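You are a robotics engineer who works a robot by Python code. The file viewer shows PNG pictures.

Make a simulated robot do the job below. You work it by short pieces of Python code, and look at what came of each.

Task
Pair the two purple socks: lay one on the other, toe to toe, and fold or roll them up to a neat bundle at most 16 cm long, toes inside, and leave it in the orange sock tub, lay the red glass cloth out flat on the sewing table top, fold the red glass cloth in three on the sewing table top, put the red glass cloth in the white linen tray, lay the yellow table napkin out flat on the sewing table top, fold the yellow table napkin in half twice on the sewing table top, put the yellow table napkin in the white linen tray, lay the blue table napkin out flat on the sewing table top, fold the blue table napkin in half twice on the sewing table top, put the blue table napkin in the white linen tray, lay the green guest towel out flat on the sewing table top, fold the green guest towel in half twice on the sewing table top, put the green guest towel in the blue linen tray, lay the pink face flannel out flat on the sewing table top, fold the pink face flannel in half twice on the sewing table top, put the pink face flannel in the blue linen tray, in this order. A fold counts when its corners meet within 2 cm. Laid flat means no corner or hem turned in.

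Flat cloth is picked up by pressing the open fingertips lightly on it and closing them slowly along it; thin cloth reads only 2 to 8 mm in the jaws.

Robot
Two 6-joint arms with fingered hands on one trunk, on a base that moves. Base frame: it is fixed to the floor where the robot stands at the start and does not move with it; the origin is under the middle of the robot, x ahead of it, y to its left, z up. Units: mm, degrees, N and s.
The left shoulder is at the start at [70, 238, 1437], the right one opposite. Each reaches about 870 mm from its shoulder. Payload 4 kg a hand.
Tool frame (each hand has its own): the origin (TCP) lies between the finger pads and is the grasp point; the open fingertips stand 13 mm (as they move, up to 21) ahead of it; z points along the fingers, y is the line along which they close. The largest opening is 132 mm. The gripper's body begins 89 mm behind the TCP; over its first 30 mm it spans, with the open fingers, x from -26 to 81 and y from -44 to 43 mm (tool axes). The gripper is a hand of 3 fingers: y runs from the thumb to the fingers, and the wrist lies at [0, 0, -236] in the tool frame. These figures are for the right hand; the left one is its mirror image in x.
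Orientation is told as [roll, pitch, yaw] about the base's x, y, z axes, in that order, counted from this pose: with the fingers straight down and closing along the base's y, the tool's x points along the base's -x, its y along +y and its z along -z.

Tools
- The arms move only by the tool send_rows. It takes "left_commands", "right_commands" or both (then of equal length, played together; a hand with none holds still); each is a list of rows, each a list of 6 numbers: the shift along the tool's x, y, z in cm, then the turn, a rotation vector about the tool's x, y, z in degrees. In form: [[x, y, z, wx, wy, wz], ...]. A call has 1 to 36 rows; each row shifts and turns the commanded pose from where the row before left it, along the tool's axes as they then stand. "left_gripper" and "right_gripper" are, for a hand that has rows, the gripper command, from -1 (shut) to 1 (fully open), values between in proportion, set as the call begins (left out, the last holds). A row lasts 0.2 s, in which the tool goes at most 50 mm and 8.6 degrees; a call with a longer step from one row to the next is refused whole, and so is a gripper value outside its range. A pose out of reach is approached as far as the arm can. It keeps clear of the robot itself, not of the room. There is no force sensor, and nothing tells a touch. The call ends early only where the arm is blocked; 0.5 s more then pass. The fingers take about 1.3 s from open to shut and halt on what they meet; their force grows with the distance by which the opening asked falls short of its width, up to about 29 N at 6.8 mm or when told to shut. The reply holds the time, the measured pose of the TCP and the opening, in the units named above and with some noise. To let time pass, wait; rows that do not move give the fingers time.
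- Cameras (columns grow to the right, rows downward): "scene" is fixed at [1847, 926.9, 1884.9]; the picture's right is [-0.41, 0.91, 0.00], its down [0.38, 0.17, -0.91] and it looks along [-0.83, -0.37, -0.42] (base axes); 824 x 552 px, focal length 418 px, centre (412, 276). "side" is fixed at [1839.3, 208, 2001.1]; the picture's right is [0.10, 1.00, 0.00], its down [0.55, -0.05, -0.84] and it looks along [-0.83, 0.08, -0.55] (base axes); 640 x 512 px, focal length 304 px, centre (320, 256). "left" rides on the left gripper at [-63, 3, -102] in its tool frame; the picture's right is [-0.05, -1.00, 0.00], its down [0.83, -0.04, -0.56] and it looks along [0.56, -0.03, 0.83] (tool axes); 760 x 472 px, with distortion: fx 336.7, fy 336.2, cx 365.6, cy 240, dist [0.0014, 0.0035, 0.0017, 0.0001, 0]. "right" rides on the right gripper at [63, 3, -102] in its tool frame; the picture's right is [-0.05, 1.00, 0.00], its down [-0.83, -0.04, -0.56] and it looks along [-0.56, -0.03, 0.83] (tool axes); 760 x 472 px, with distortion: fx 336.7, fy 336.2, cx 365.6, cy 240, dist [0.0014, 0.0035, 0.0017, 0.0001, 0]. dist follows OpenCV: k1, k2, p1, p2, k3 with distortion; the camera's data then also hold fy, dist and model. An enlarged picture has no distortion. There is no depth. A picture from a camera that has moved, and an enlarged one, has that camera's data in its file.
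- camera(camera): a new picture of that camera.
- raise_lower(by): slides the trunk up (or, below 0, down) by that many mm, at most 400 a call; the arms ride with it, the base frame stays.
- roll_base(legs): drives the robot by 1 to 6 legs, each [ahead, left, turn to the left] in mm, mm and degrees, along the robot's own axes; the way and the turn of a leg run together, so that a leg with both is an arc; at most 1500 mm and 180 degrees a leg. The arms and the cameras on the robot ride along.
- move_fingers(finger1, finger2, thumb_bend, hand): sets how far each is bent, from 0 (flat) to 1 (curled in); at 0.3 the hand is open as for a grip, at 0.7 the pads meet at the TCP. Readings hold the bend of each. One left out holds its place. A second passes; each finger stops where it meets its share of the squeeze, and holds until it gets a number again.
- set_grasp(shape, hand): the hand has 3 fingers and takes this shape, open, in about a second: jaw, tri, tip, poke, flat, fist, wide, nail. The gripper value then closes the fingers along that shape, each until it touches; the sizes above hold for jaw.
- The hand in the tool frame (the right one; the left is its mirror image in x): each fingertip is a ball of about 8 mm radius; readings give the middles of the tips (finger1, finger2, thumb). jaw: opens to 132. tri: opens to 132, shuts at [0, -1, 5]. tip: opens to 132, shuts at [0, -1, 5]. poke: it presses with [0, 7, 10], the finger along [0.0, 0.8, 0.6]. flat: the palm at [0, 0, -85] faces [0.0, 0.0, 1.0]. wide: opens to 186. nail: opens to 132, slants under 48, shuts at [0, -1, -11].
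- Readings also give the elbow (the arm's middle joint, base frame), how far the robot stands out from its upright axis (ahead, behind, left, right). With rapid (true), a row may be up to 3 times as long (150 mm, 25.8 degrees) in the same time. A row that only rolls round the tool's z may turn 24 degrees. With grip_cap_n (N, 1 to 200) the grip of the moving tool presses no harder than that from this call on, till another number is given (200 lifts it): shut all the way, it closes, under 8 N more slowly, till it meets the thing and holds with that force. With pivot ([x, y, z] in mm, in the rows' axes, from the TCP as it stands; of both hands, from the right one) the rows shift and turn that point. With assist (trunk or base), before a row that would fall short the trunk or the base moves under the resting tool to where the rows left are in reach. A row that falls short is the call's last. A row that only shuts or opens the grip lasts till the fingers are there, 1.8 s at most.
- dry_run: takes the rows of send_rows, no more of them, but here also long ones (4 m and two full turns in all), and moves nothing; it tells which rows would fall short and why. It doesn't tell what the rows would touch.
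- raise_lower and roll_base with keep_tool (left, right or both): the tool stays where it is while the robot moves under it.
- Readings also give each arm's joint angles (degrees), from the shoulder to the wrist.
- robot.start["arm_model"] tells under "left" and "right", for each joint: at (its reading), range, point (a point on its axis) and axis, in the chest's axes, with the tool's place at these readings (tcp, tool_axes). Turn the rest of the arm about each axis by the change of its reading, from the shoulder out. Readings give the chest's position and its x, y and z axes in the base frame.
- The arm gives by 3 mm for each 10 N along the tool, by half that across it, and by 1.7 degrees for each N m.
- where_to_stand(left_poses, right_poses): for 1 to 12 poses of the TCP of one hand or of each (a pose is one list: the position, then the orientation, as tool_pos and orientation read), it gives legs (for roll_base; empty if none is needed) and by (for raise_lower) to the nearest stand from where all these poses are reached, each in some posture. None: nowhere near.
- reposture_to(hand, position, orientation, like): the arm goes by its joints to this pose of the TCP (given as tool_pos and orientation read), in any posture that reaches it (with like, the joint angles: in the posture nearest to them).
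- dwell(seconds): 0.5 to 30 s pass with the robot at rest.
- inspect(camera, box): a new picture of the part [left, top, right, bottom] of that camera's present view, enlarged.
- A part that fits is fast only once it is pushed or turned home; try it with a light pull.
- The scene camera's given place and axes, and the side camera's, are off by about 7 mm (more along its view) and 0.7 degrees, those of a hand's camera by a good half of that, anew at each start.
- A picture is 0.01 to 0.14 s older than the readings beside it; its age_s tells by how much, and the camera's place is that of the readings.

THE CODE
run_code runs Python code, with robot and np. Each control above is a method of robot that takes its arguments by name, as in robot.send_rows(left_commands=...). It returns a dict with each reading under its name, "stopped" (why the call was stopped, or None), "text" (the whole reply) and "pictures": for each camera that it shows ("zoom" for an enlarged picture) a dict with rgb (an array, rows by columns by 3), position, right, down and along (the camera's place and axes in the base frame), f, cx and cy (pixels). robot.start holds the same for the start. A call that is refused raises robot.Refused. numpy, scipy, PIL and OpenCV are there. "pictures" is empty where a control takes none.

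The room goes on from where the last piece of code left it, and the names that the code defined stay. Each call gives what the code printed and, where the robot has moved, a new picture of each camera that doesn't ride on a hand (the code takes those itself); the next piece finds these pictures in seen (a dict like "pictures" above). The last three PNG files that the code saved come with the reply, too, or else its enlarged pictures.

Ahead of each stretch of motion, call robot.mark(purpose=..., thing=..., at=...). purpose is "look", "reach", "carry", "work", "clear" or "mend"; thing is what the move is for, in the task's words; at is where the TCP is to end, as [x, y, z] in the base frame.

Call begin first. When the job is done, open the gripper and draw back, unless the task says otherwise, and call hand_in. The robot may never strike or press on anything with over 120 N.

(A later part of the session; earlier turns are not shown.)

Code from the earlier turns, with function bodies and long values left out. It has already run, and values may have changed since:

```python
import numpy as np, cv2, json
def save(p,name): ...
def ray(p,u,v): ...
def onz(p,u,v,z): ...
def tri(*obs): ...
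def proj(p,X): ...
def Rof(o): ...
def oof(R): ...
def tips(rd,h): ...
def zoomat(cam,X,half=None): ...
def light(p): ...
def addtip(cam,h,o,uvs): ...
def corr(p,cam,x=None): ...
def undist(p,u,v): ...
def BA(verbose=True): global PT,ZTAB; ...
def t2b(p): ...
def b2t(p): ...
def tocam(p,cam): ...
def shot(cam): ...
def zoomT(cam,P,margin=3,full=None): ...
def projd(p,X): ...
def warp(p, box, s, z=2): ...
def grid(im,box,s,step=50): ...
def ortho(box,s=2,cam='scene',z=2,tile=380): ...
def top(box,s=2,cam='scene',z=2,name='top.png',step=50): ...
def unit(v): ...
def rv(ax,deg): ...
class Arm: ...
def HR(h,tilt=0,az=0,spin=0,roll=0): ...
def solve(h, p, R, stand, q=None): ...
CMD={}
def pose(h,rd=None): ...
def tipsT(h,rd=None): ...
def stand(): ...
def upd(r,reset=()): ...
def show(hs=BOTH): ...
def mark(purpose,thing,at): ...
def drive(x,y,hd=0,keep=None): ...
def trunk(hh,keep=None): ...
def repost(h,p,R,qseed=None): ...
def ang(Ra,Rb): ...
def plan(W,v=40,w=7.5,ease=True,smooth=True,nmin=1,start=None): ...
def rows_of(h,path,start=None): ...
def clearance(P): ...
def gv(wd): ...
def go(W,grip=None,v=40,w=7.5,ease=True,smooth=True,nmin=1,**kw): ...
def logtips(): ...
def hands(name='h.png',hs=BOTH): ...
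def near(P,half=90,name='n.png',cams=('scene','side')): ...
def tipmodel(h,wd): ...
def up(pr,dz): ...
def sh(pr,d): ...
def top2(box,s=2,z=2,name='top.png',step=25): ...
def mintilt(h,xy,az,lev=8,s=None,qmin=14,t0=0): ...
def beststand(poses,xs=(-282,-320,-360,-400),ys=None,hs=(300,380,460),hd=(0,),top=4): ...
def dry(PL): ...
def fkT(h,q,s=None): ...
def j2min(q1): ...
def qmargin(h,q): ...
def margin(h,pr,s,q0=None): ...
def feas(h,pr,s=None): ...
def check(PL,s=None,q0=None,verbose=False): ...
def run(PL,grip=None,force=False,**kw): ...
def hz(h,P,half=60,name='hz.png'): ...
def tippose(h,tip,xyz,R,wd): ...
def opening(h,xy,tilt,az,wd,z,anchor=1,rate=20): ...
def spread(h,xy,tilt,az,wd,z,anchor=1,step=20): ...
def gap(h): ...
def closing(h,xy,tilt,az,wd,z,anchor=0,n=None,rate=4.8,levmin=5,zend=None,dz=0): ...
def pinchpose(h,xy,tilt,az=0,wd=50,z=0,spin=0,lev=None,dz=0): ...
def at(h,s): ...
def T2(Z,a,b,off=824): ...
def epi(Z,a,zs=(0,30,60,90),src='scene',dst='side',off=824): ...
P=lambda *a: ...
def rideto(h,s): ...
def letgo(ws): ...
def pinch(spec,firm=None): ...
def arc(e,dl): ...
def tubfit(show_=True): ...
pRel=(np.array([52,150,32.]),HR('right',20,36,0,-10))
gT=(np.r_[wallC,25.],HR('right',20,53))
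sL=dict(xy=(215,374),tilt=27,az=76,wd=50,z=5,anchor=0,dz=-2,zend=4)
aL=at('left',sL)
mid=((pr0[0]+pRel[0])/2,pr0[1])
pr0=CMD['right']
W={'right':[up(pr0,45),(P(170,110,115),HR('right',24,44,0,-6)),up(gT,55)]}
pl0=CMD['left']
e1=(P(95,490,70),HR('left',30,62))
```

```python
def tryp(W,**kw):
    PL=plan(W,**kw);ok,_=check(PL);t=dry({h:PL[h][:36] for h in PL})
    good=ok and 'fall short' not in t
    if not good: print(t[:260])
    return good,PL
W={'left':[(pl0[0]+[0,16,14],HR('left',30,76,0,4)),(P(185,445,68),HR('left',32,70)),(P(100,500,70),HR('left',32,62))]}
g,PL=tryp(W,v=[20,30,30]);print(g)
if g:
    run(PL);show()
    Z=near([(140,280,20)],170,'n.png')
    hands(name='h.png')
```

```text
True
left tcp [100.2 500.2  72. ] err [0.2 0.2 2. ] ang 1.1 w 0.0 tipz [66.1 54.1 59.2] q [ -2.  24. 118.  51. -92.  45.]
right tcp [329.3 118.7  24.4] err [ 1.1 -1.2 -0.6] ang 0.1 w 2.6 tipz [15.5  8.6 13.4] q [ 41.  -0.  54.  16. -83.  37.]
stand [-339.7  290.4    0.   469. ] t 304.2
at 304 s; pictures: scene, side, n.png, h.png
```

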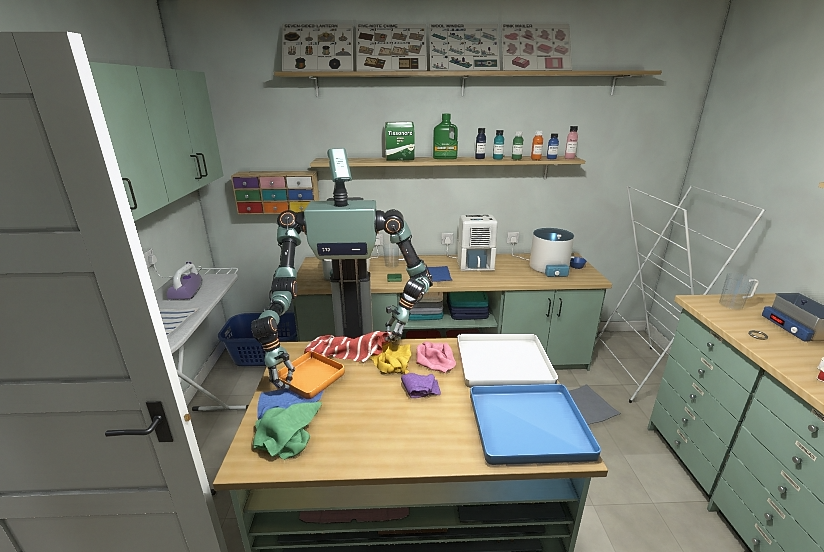

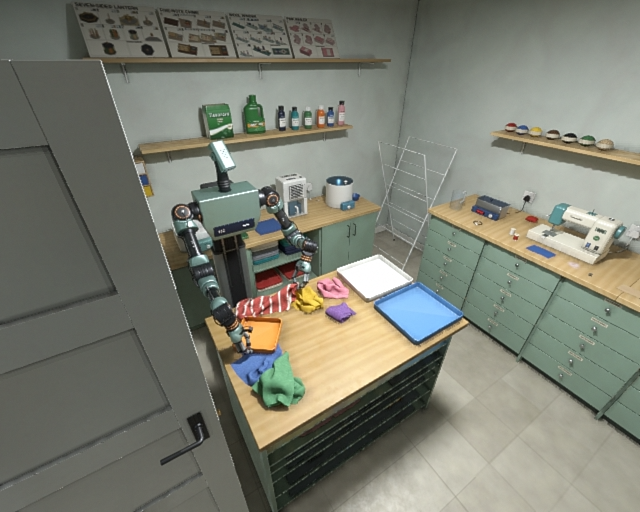

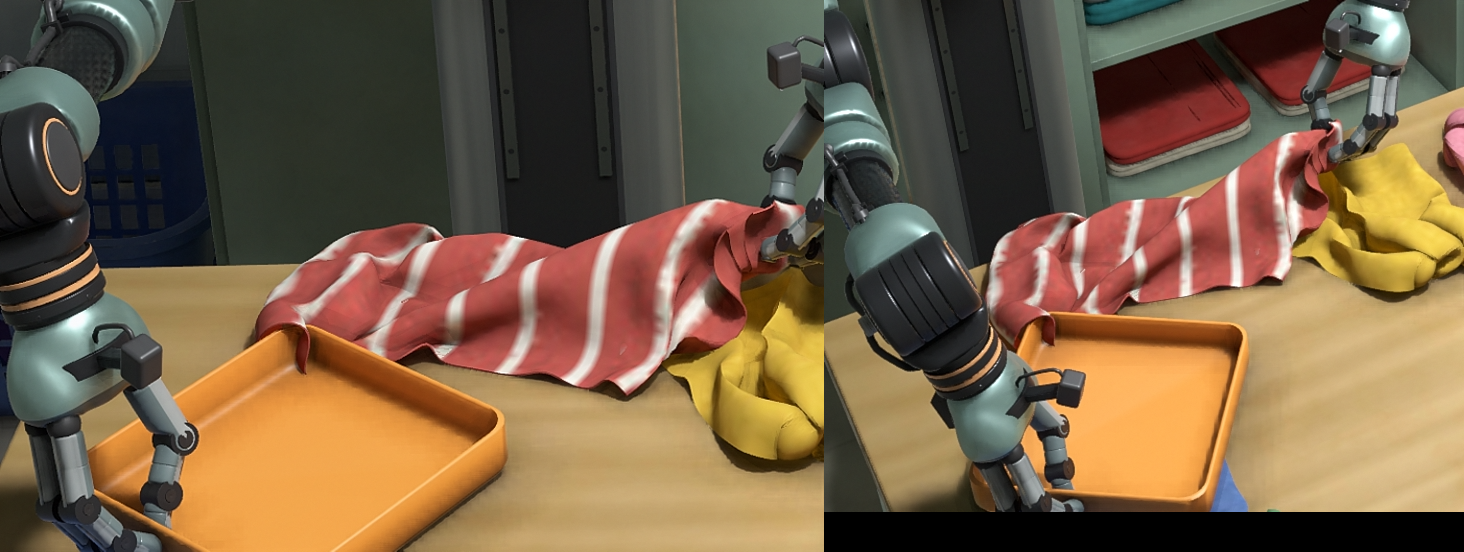

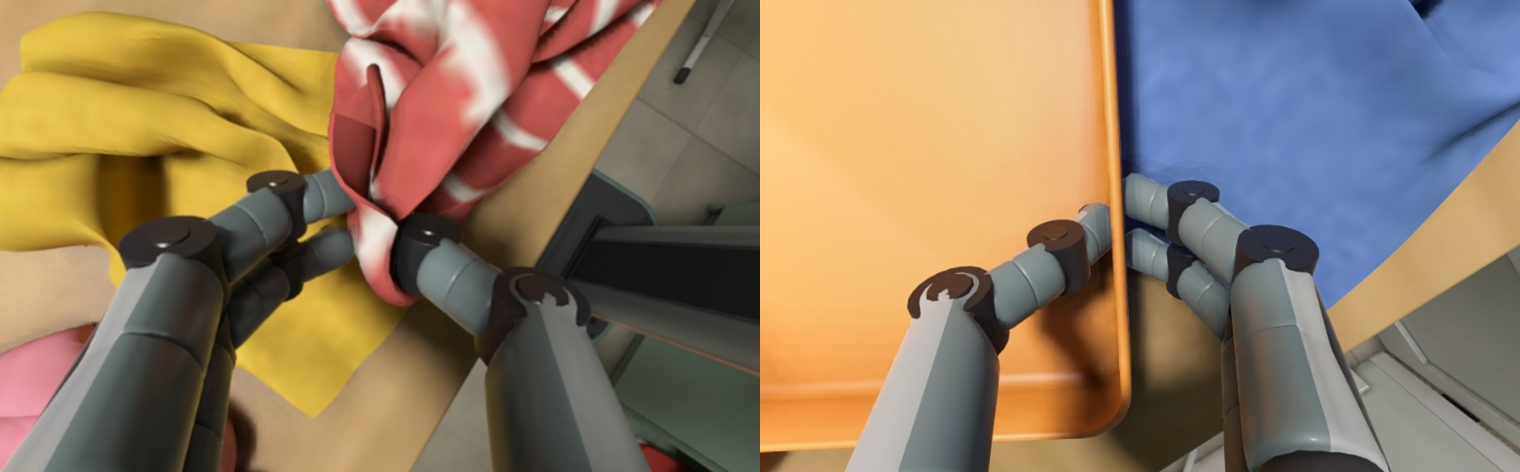

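```python
W={'left':[(P(85,555,70),HR('left',32,58))]}
g,PL=tryp(W,v=16);print(g)
if g:
    mark('mend','red glass cloth',(85,555,70))
    run(PL);show()
    Z=near([(140,330,20)],190,'n.png')
    Z2=near([(140,190,15)],40,'n2.png')
```

```text
True
left tcp [ 84.3 556.9  72.7] err [-0.7  1.9  2.7] ang 1.4 w 0.0 tipz [66.8 54.7 59.9] q [ -9.  43. 118.  64. -77.  51.]
right tcp [328.  119.4  24.6] err [-0.2 -0.4 -0.4] ang 0.2 w 2.6 tipz [15.3  8.8 14.6] q [ 41.  -0.  54.  16. -83.  37.]
stand [-340.   290.2    0.   470.1] t 305.6
at 306 s; pictures: scene, side, n.png, n2.png
```

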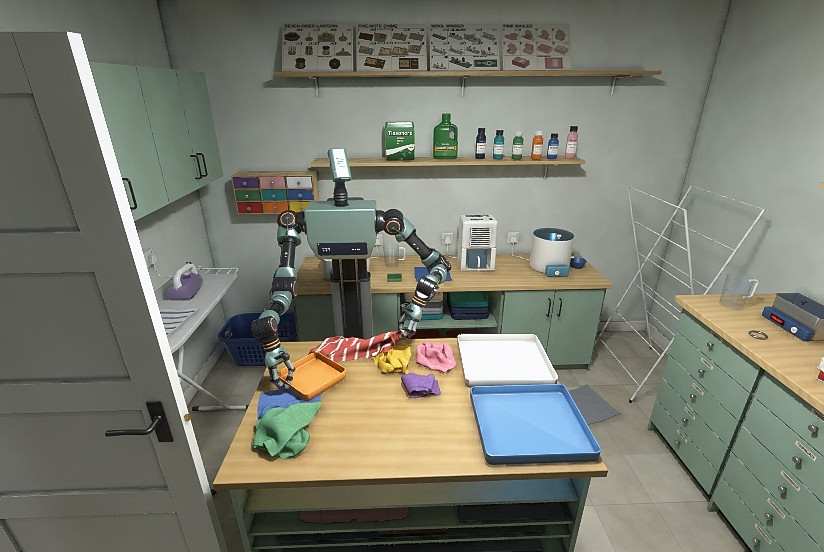

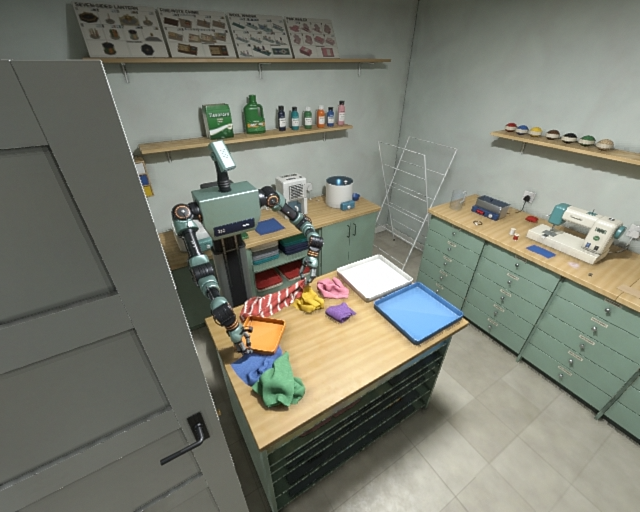

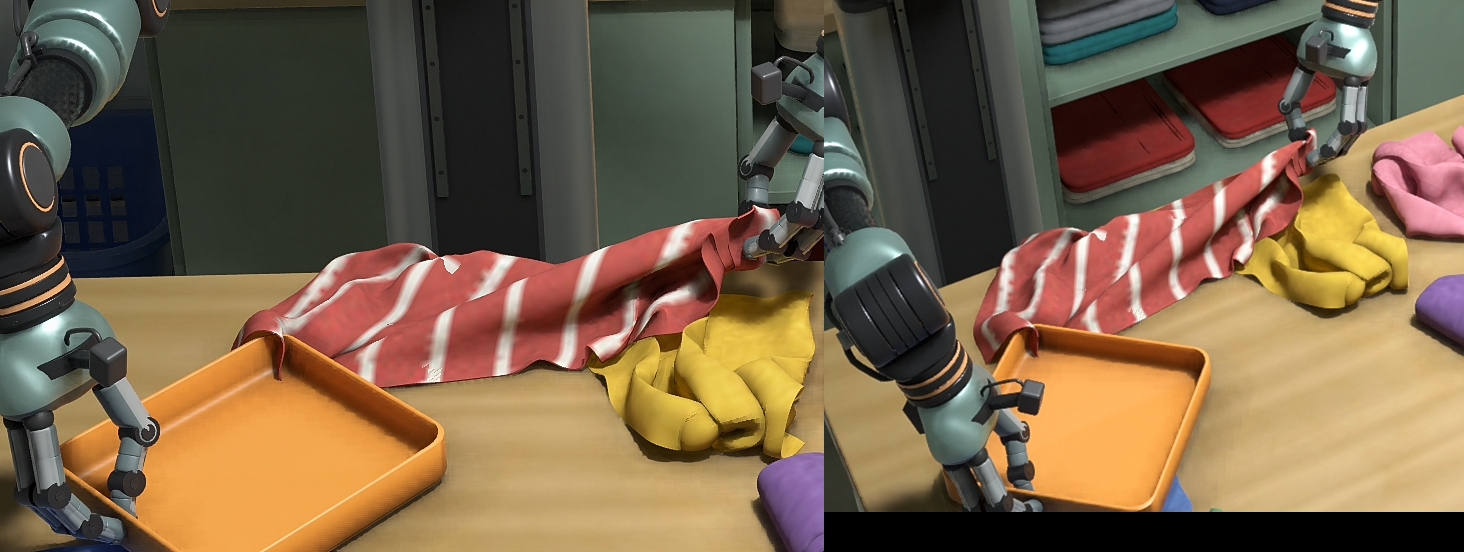

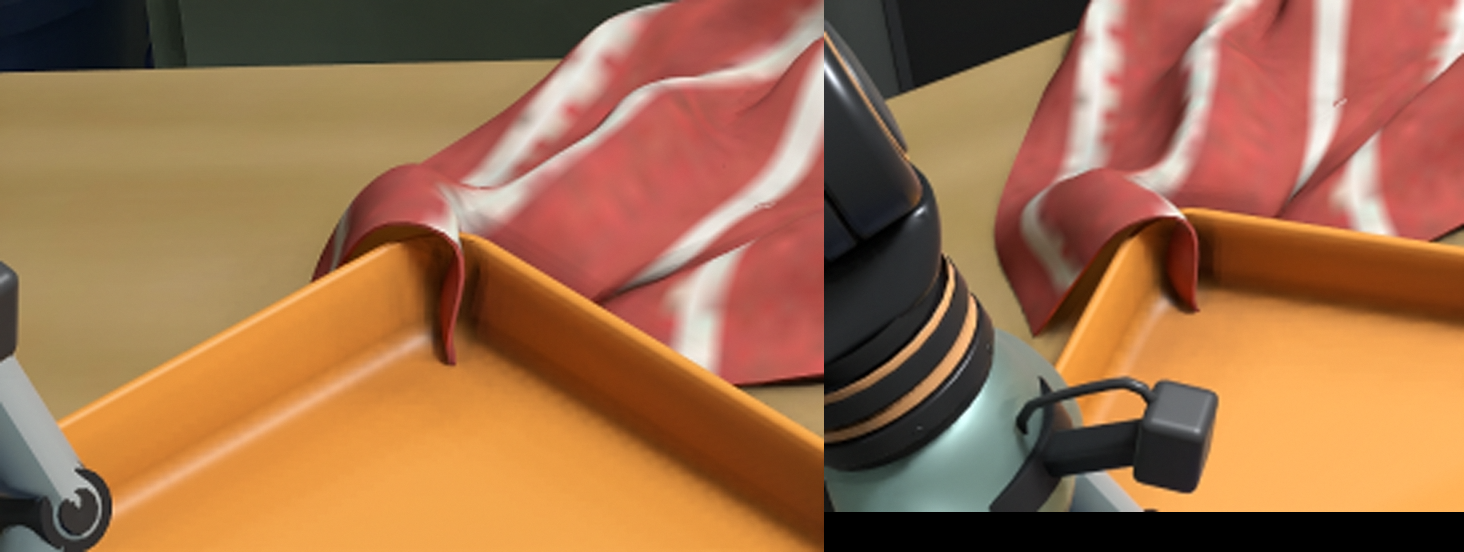

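```python
hands(name='h.png')
top2((0,450,0,620),1.15,5,'t2.png',50)
Z=near([(140,250,5)],70,'n.png')
```

```text
at 306 s; pictures: h.png, t2.png, n.png
```

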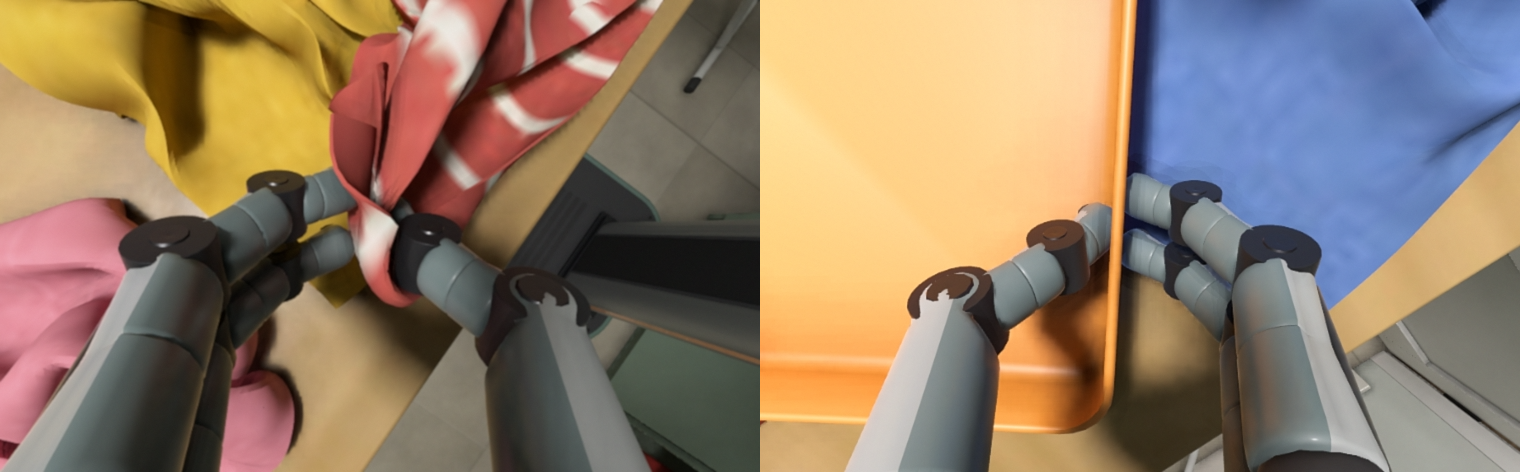

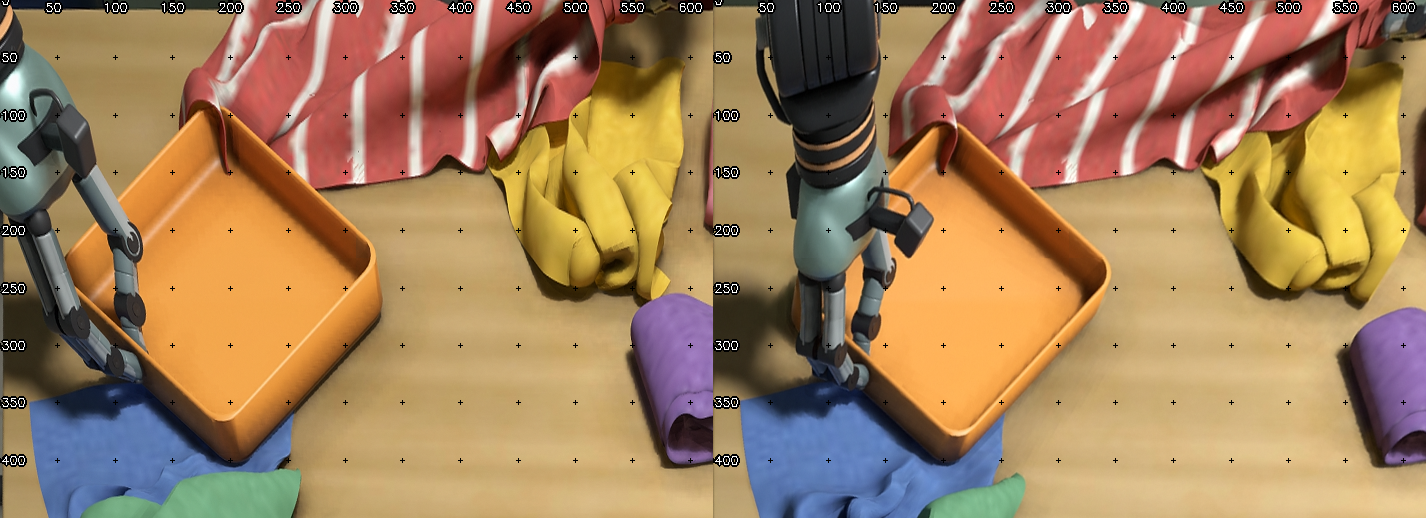

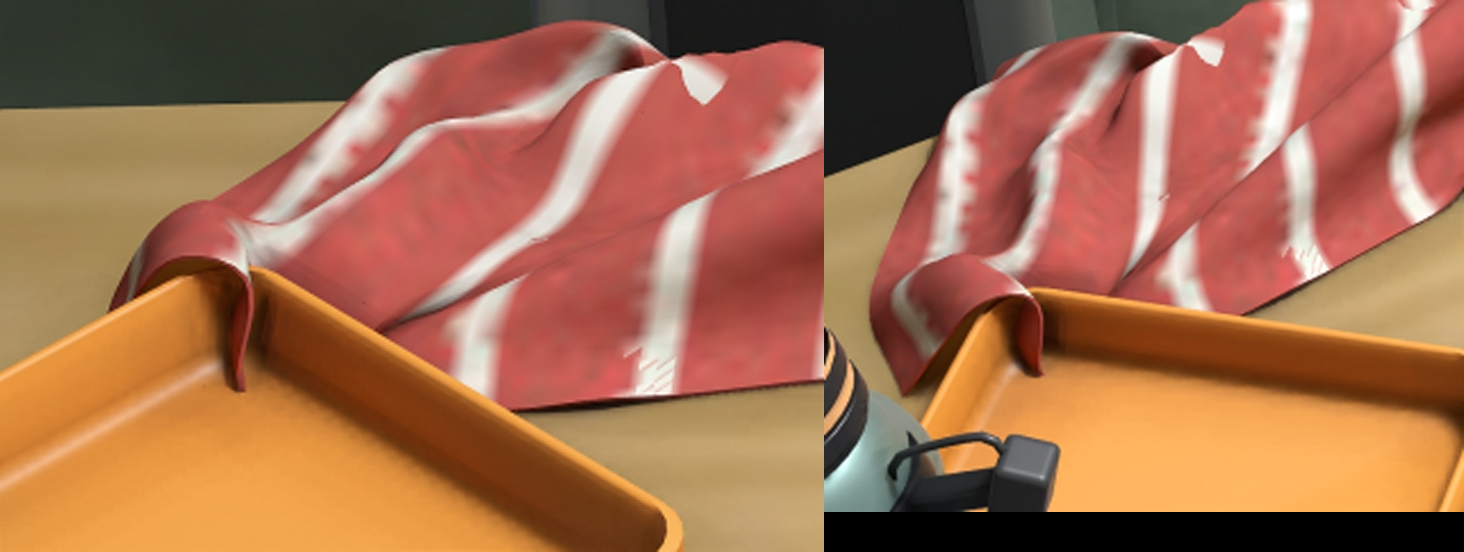

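```python
W={'right':[(P(322,112,31),HR('right',20,48)),(P(285,78,33),HR('right',20,24)),(P(246,55,32),HR('right',20,0))],
   'left':[(P(86,555,68),HR('left',32,58)),(P(87,560,62),HR('left',32,58)),(P(88,572,56),HR('left',32,56))]}
g,PL=tryp(W,v=18,w=6);print(g,len(PL['left']))
if g:
    mark('mend','orange sock tub',(246,55,32))
    run(PL);show();print(gap('right'),gap('left'))
    top2((0,450,0,620),1.15,5,'t2.png',50)
    Z=near([(180,245,10)],70,'n.png')
```

```text
True 10
left tcp [ 88.2 572.3  58.6] err [0.2 0.3 2.6] ang 1.3 w 0.0 tipz [52.7 40.6 45.8] q [-11.  45. 116.  65. -74.  50.]
right tcp [246.5  55.1  31. ] err [ 0.5  0.1 -1. ] ang 0.3 w 2.6 tipz [23.3 14.4 21. ] q [ 18.  -0.  92.  -0. -90.  90.]
stand [-340.3  290.     0.   470. ] t 308.7
[14.7 17.5] [18.  19.7]
at 309 s; pictures: scene, side, t2.png, n.png
```

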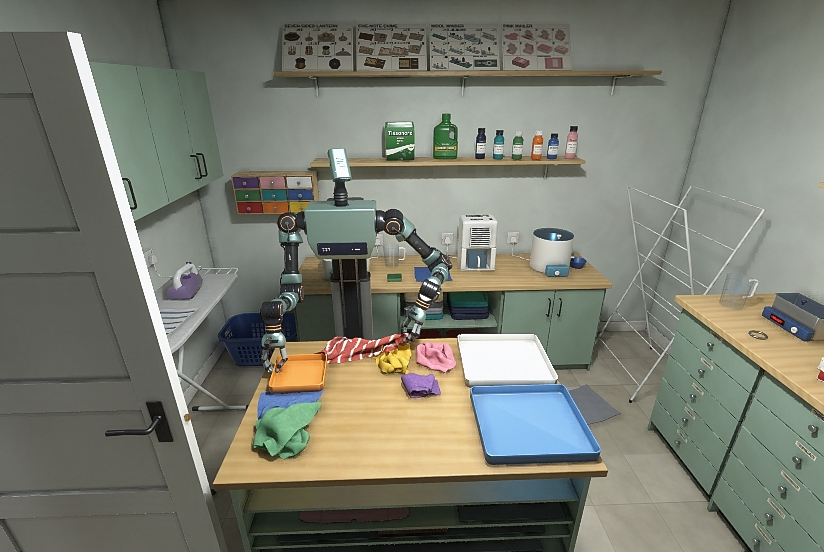

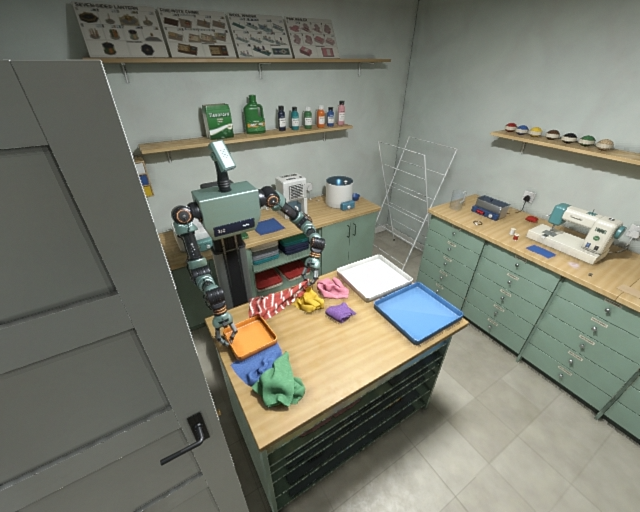

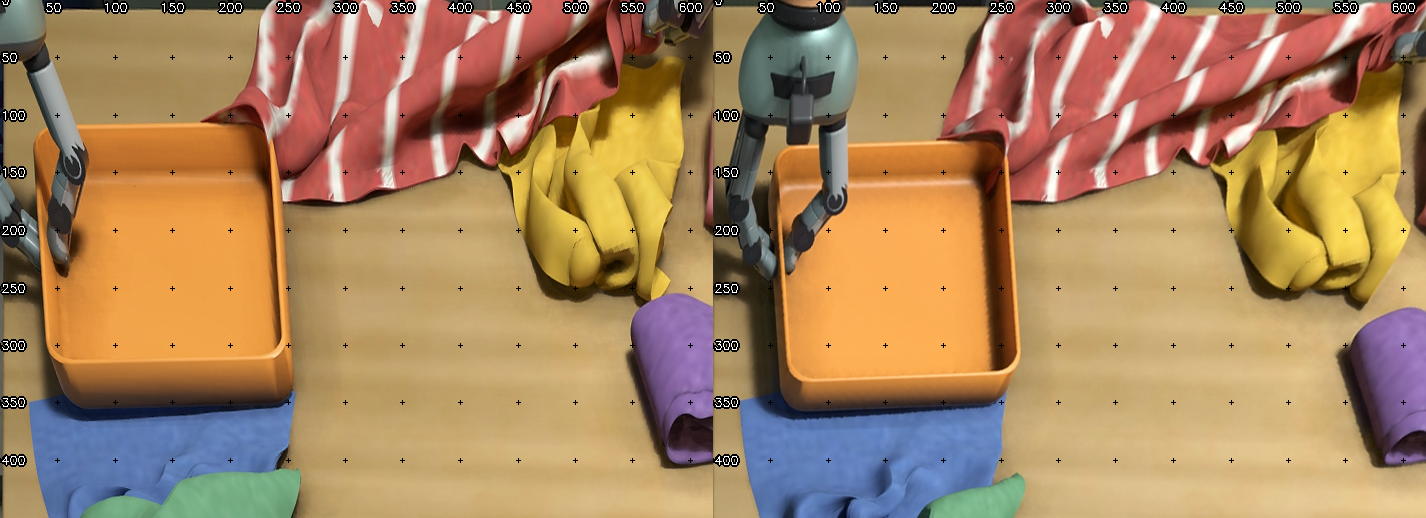

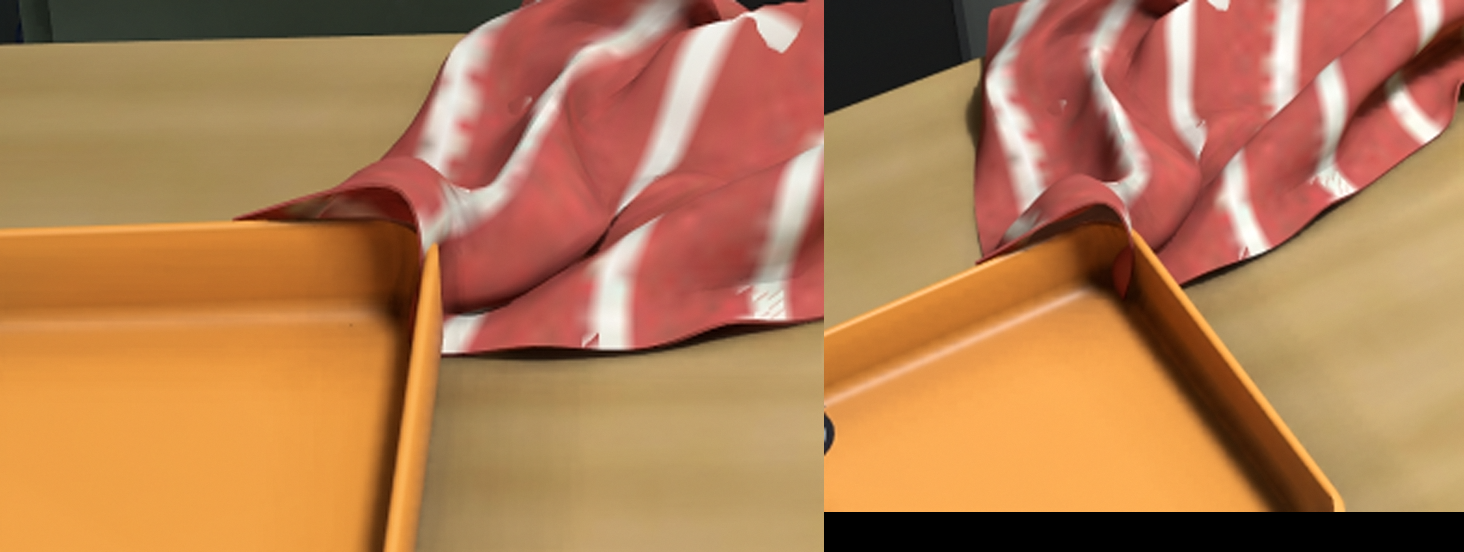

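```python
pl0,Rl=CMD['left']
d=np.array([-0.27,0.96,-0.05])
mark('mend','red glass cloth',pl0+d*24)
for k in (12,24):
    go({'left':[(pl0+d*k,Rl)]},v=6,ease=False)
    show();print(gap('right'),gap('left'))
Z=near([(175,245,10)],60,'n.png')
hands(name='h.png')
```

```text
left tcp [ 83.  584.5  57.7] err [-1.8  0.9  2.3] ang 1.3 w 0.0 tipz [51.8 39.7 44.9] q [-12.  49. 115.  68. -70.  50.]
right tcp [246.2  54.9  30.8] err [ 0.2 -0.1 -1.2] ang 0.3 w 2.6 tipz [23.1 14.4 20.8] q [ 18.  -0.  92.  -0. -90.  90.]
stand [-340.4  290.1    0.   470. ] t 309.6
[14.7 15.3] [18.  19.7]
left tcp [ 81.8 596.5  58.7] err [0.3 1.5 3.9] ang 1.3 w 0.0 tipz [52.7 40.7 45.9] q [-14.  52. 114.  71. -67.  49.]
right tcp [245.6  54.1  31.3] err [-0.4 -0.9 -0.7] ang 0.1 w 2.6 tipz [23.5 14.9 21.3] q [ 18.  -0.  92.  -0. -90.  90.]
stand [-340.4  290.2    0.   470. ] t 310.6
[14.7 15.3] [18.  19.7]
at 311 s; pictures: scene, side, n.png, h.png
```

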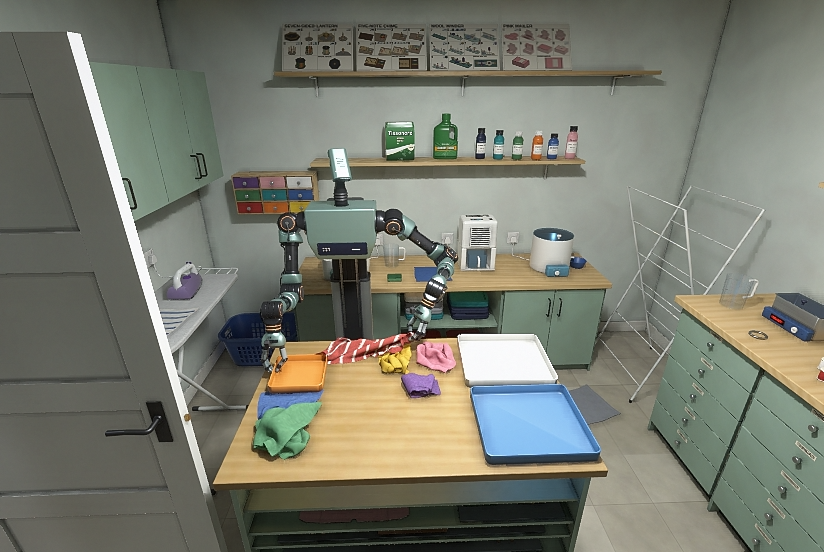

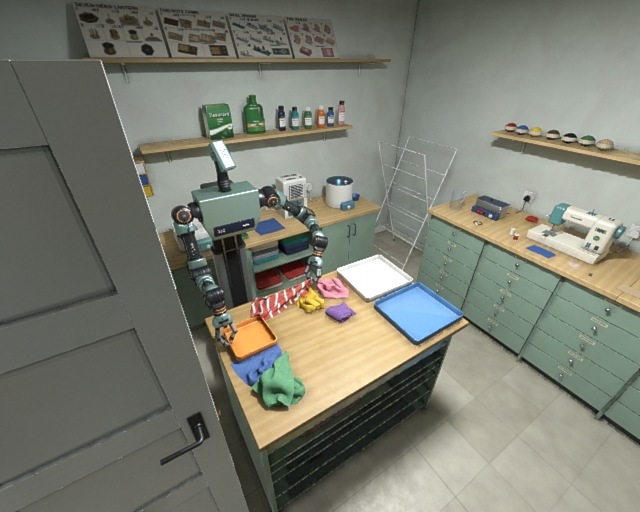

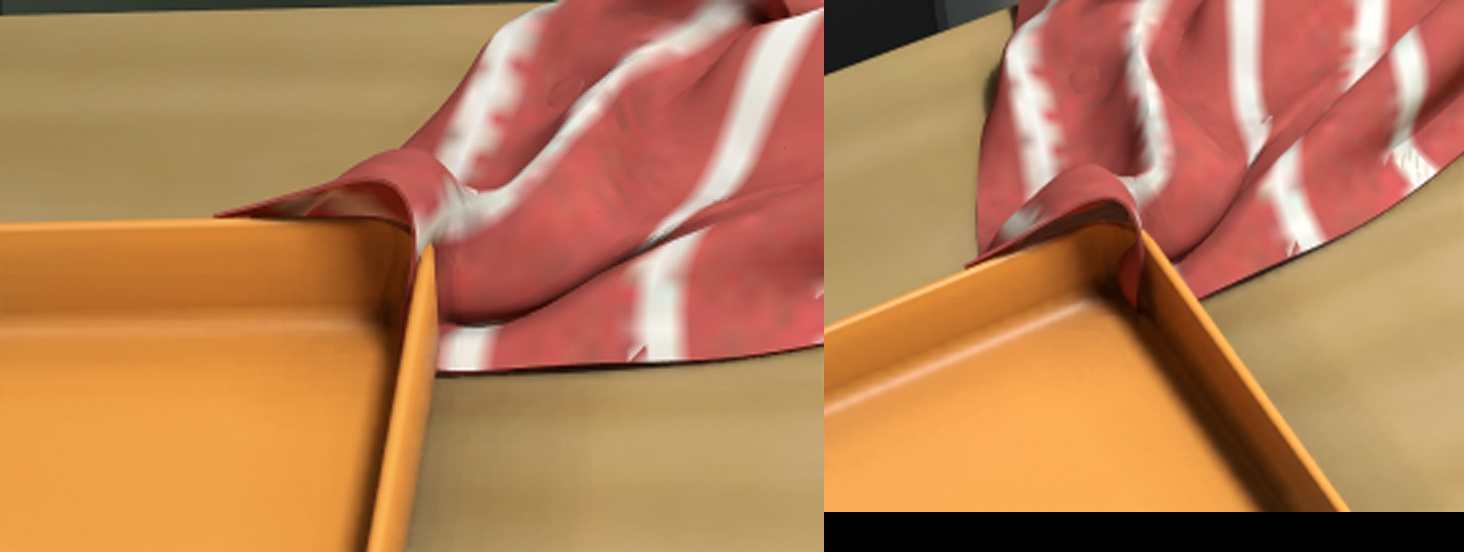

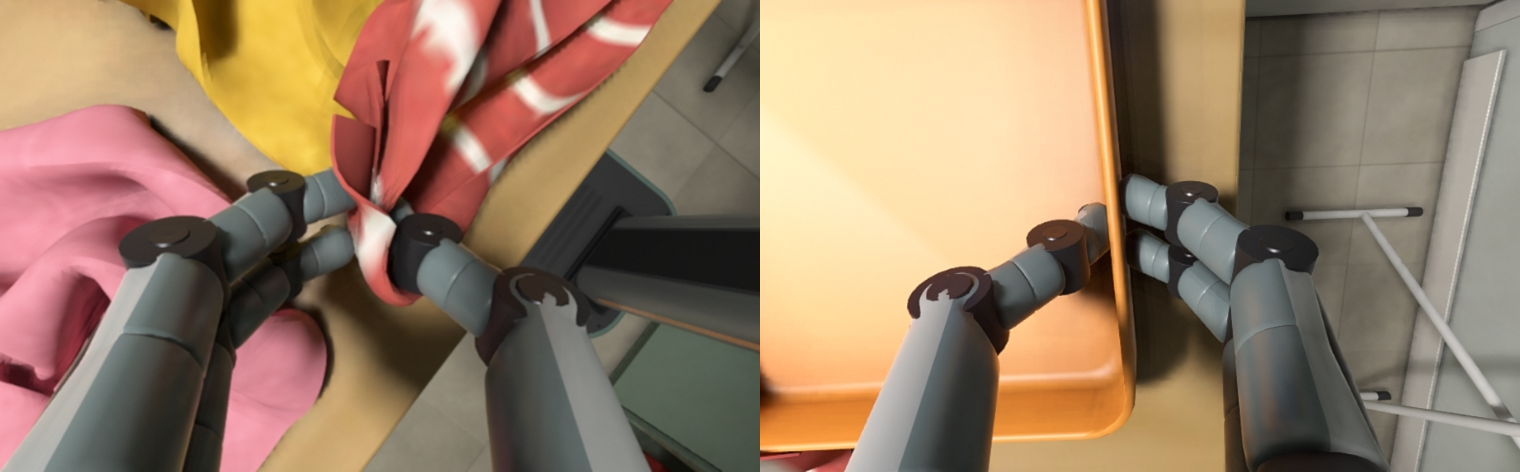

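```python
pl1=CMD['left'][0]
for k in (1,2):
    go({'left':[(pl1+d*8*k+[0,0,14*k],Rl)]},v=8,ease=False)
    show();print(gap('right'),gap('left'))
Z=near([(175,245,10)],60,'n.png')
Z2=near([(150,400,30)],200,'n2.png')
```

```text
left tcp [ 79.5 603.4  71.1] err [0.1 0.7 2.7] ang 1.3 w 0.0 tipz [65.1 53.1 58.3] q [-16.  58. 115.  75. -64.  51.]
right tcp [245.4  54.3  31.2] err [-0.6 -0.7 -0.8] ang 0.1 w 2.6 tipz [23.4 14.8 21.2] q [ 18.  -0.  92.  -0. -90.  90.]
stand [-340.3  290.2    0.   470. ] t 311.4
[14.7 15.3] [18.  19.7]
left tcp [ 78.8 611.2  86.2] err [1.6 0.8 4.2] ang 1.2 w 0.0 tipz [80.3 68.7 73.4] q [-18.  65. 117.  80. -59.  52.]
right tcp [245.5  54.6  31.2] err [-0.5 -0.4 -0.8] ang 0.1 w 2.6 tipz [23.3 15.7 21.2] q [ 18.  -0.  92.  -0. -90.  90.]
stand [-340.2  290.3    0.   470.1] t 312.5
[15.6 15.6] [18. 18.]
at 313 s; pictures: scene, side, n.png, n2.png
```

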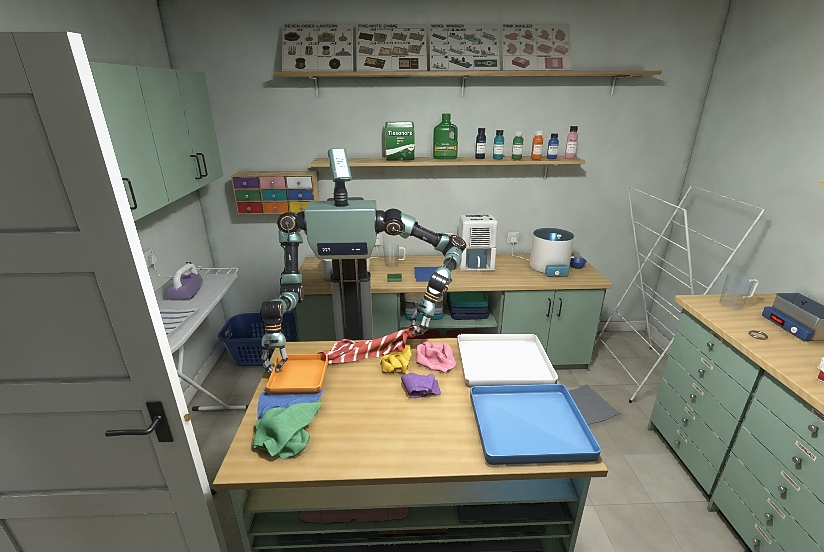

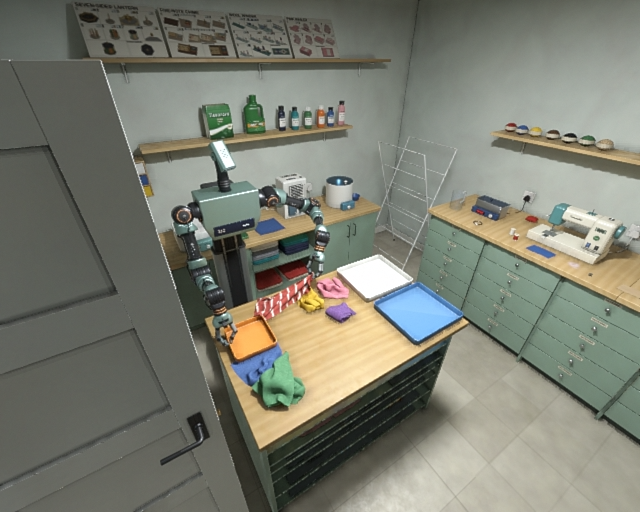

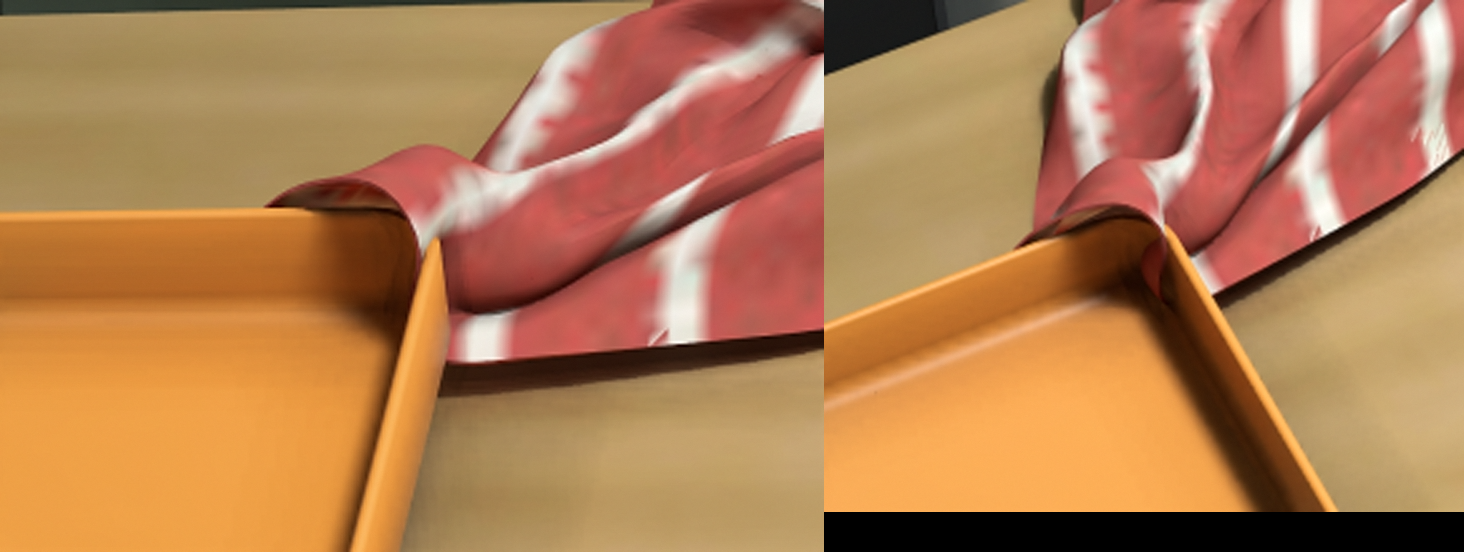

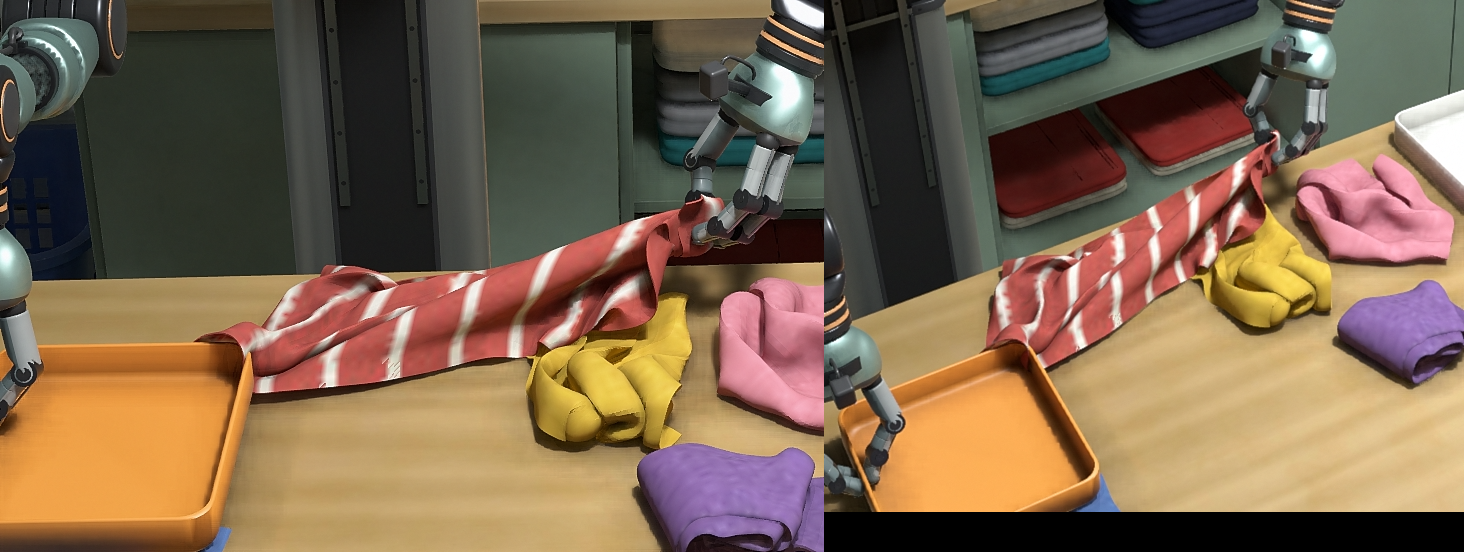

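```python
Rr=CMD['right'][1]
rp=(P(246,55,24.5),Rr)
W={'left':[(P(121,568,197),HR('left',46,56)),(P(160,492,296),HR('left',60,58)),(P(185,384,362),HR('left',72,62)),(P(195,296,384),HR('left',78,68))],'right':[rp]*4}
g,PL=tryp(W,v=36,w=7);print(g,len(PL['left']))
if g:
    mark('mend','red glass cloth',(195,296,384))
    run(PL);show();print(gap('right'),gap('left'))
    Z=near([(175,245,10)],70,'n.png')
    Z2=near([(180,250,150)],230,'n2.png')
```

```text
True 15
left tcp [203.3 296.9 385.2] err [8.3 0.9 1.2] ang 1.3 w 0.0 tipz [388.1 364.7 376.2] q [ 28.  -4. 116.  62. -89.  57.]
right tcp [244.3  53.1  24.3] err [-1.7 -1.9 -0.2] ang 0.3 w 2.8 tipz [15.1  7.6 13.5] q [ 18.   0.  91.   0. -89.  90.]
stand [-338.8  289.4    0.   469.7] t 316.1
[17.4 15.1] [16.6 17. ]
at 317 s; pictures: scene, side, n.png, n2.png
```

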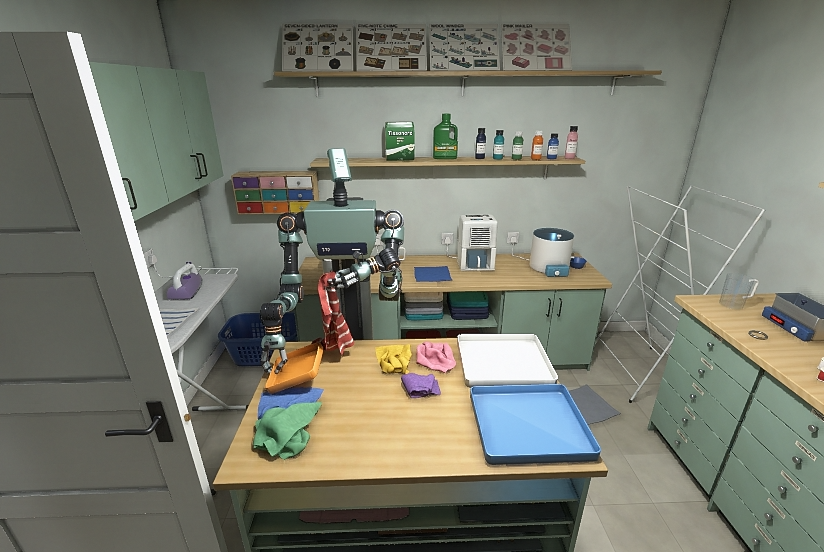

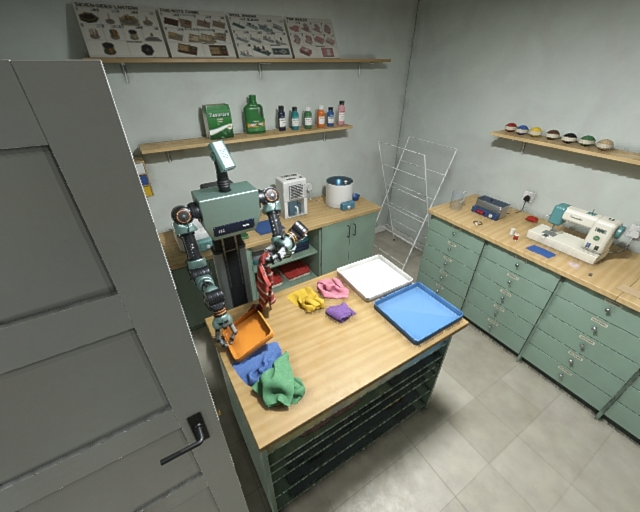

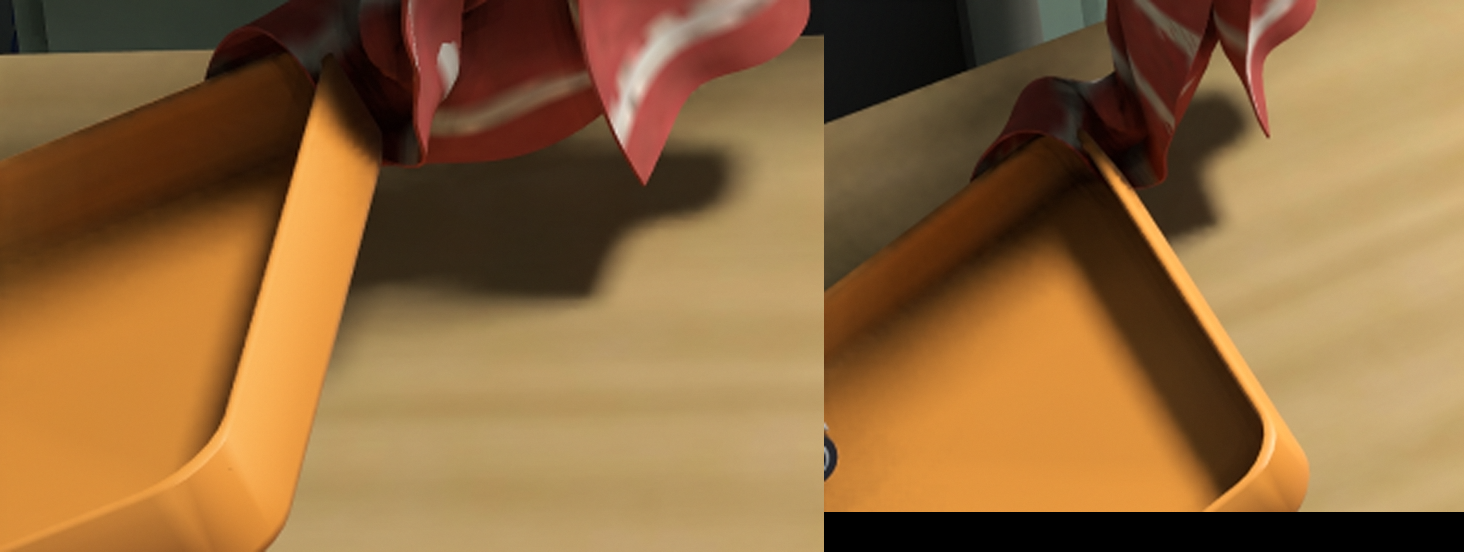

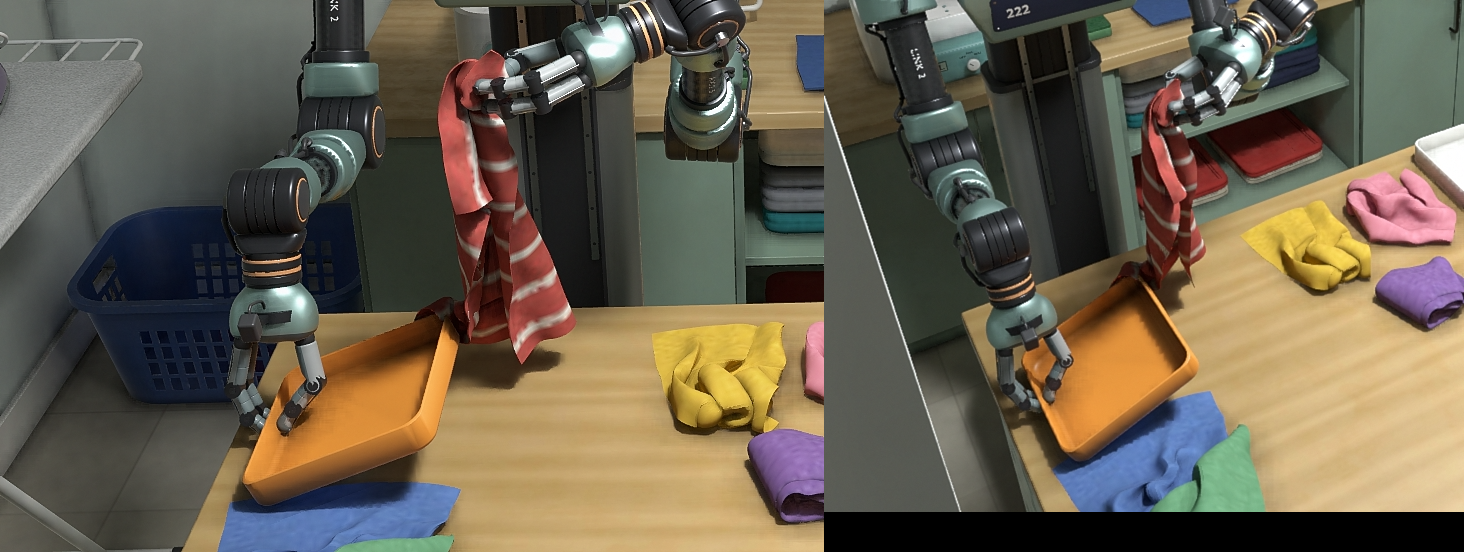

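```python
Z=near([(170,245,85)],35,'n.png')
hands(name='h.png')
show()
```

```text
left tcp [203.3 296.9 385.2] err [8.3 0.9 1.2] ang 1.3 w 0.0 tipz [388.1 364.7 376.2] q [ 28.  -4. 116.  62. -89.  57.]
right tcp [244.3  53.1  24.3] err [-1.7 -1.9 -0.2] ang 0.3 w 2.8 tipz [15.1  7.6 13.5] q [ 18.   0.  91.   0. -89.  90.]
stand [-338.8  289.4    0.   469.7] t 316.1
at 318 s; pictures: n.png, h.png
```

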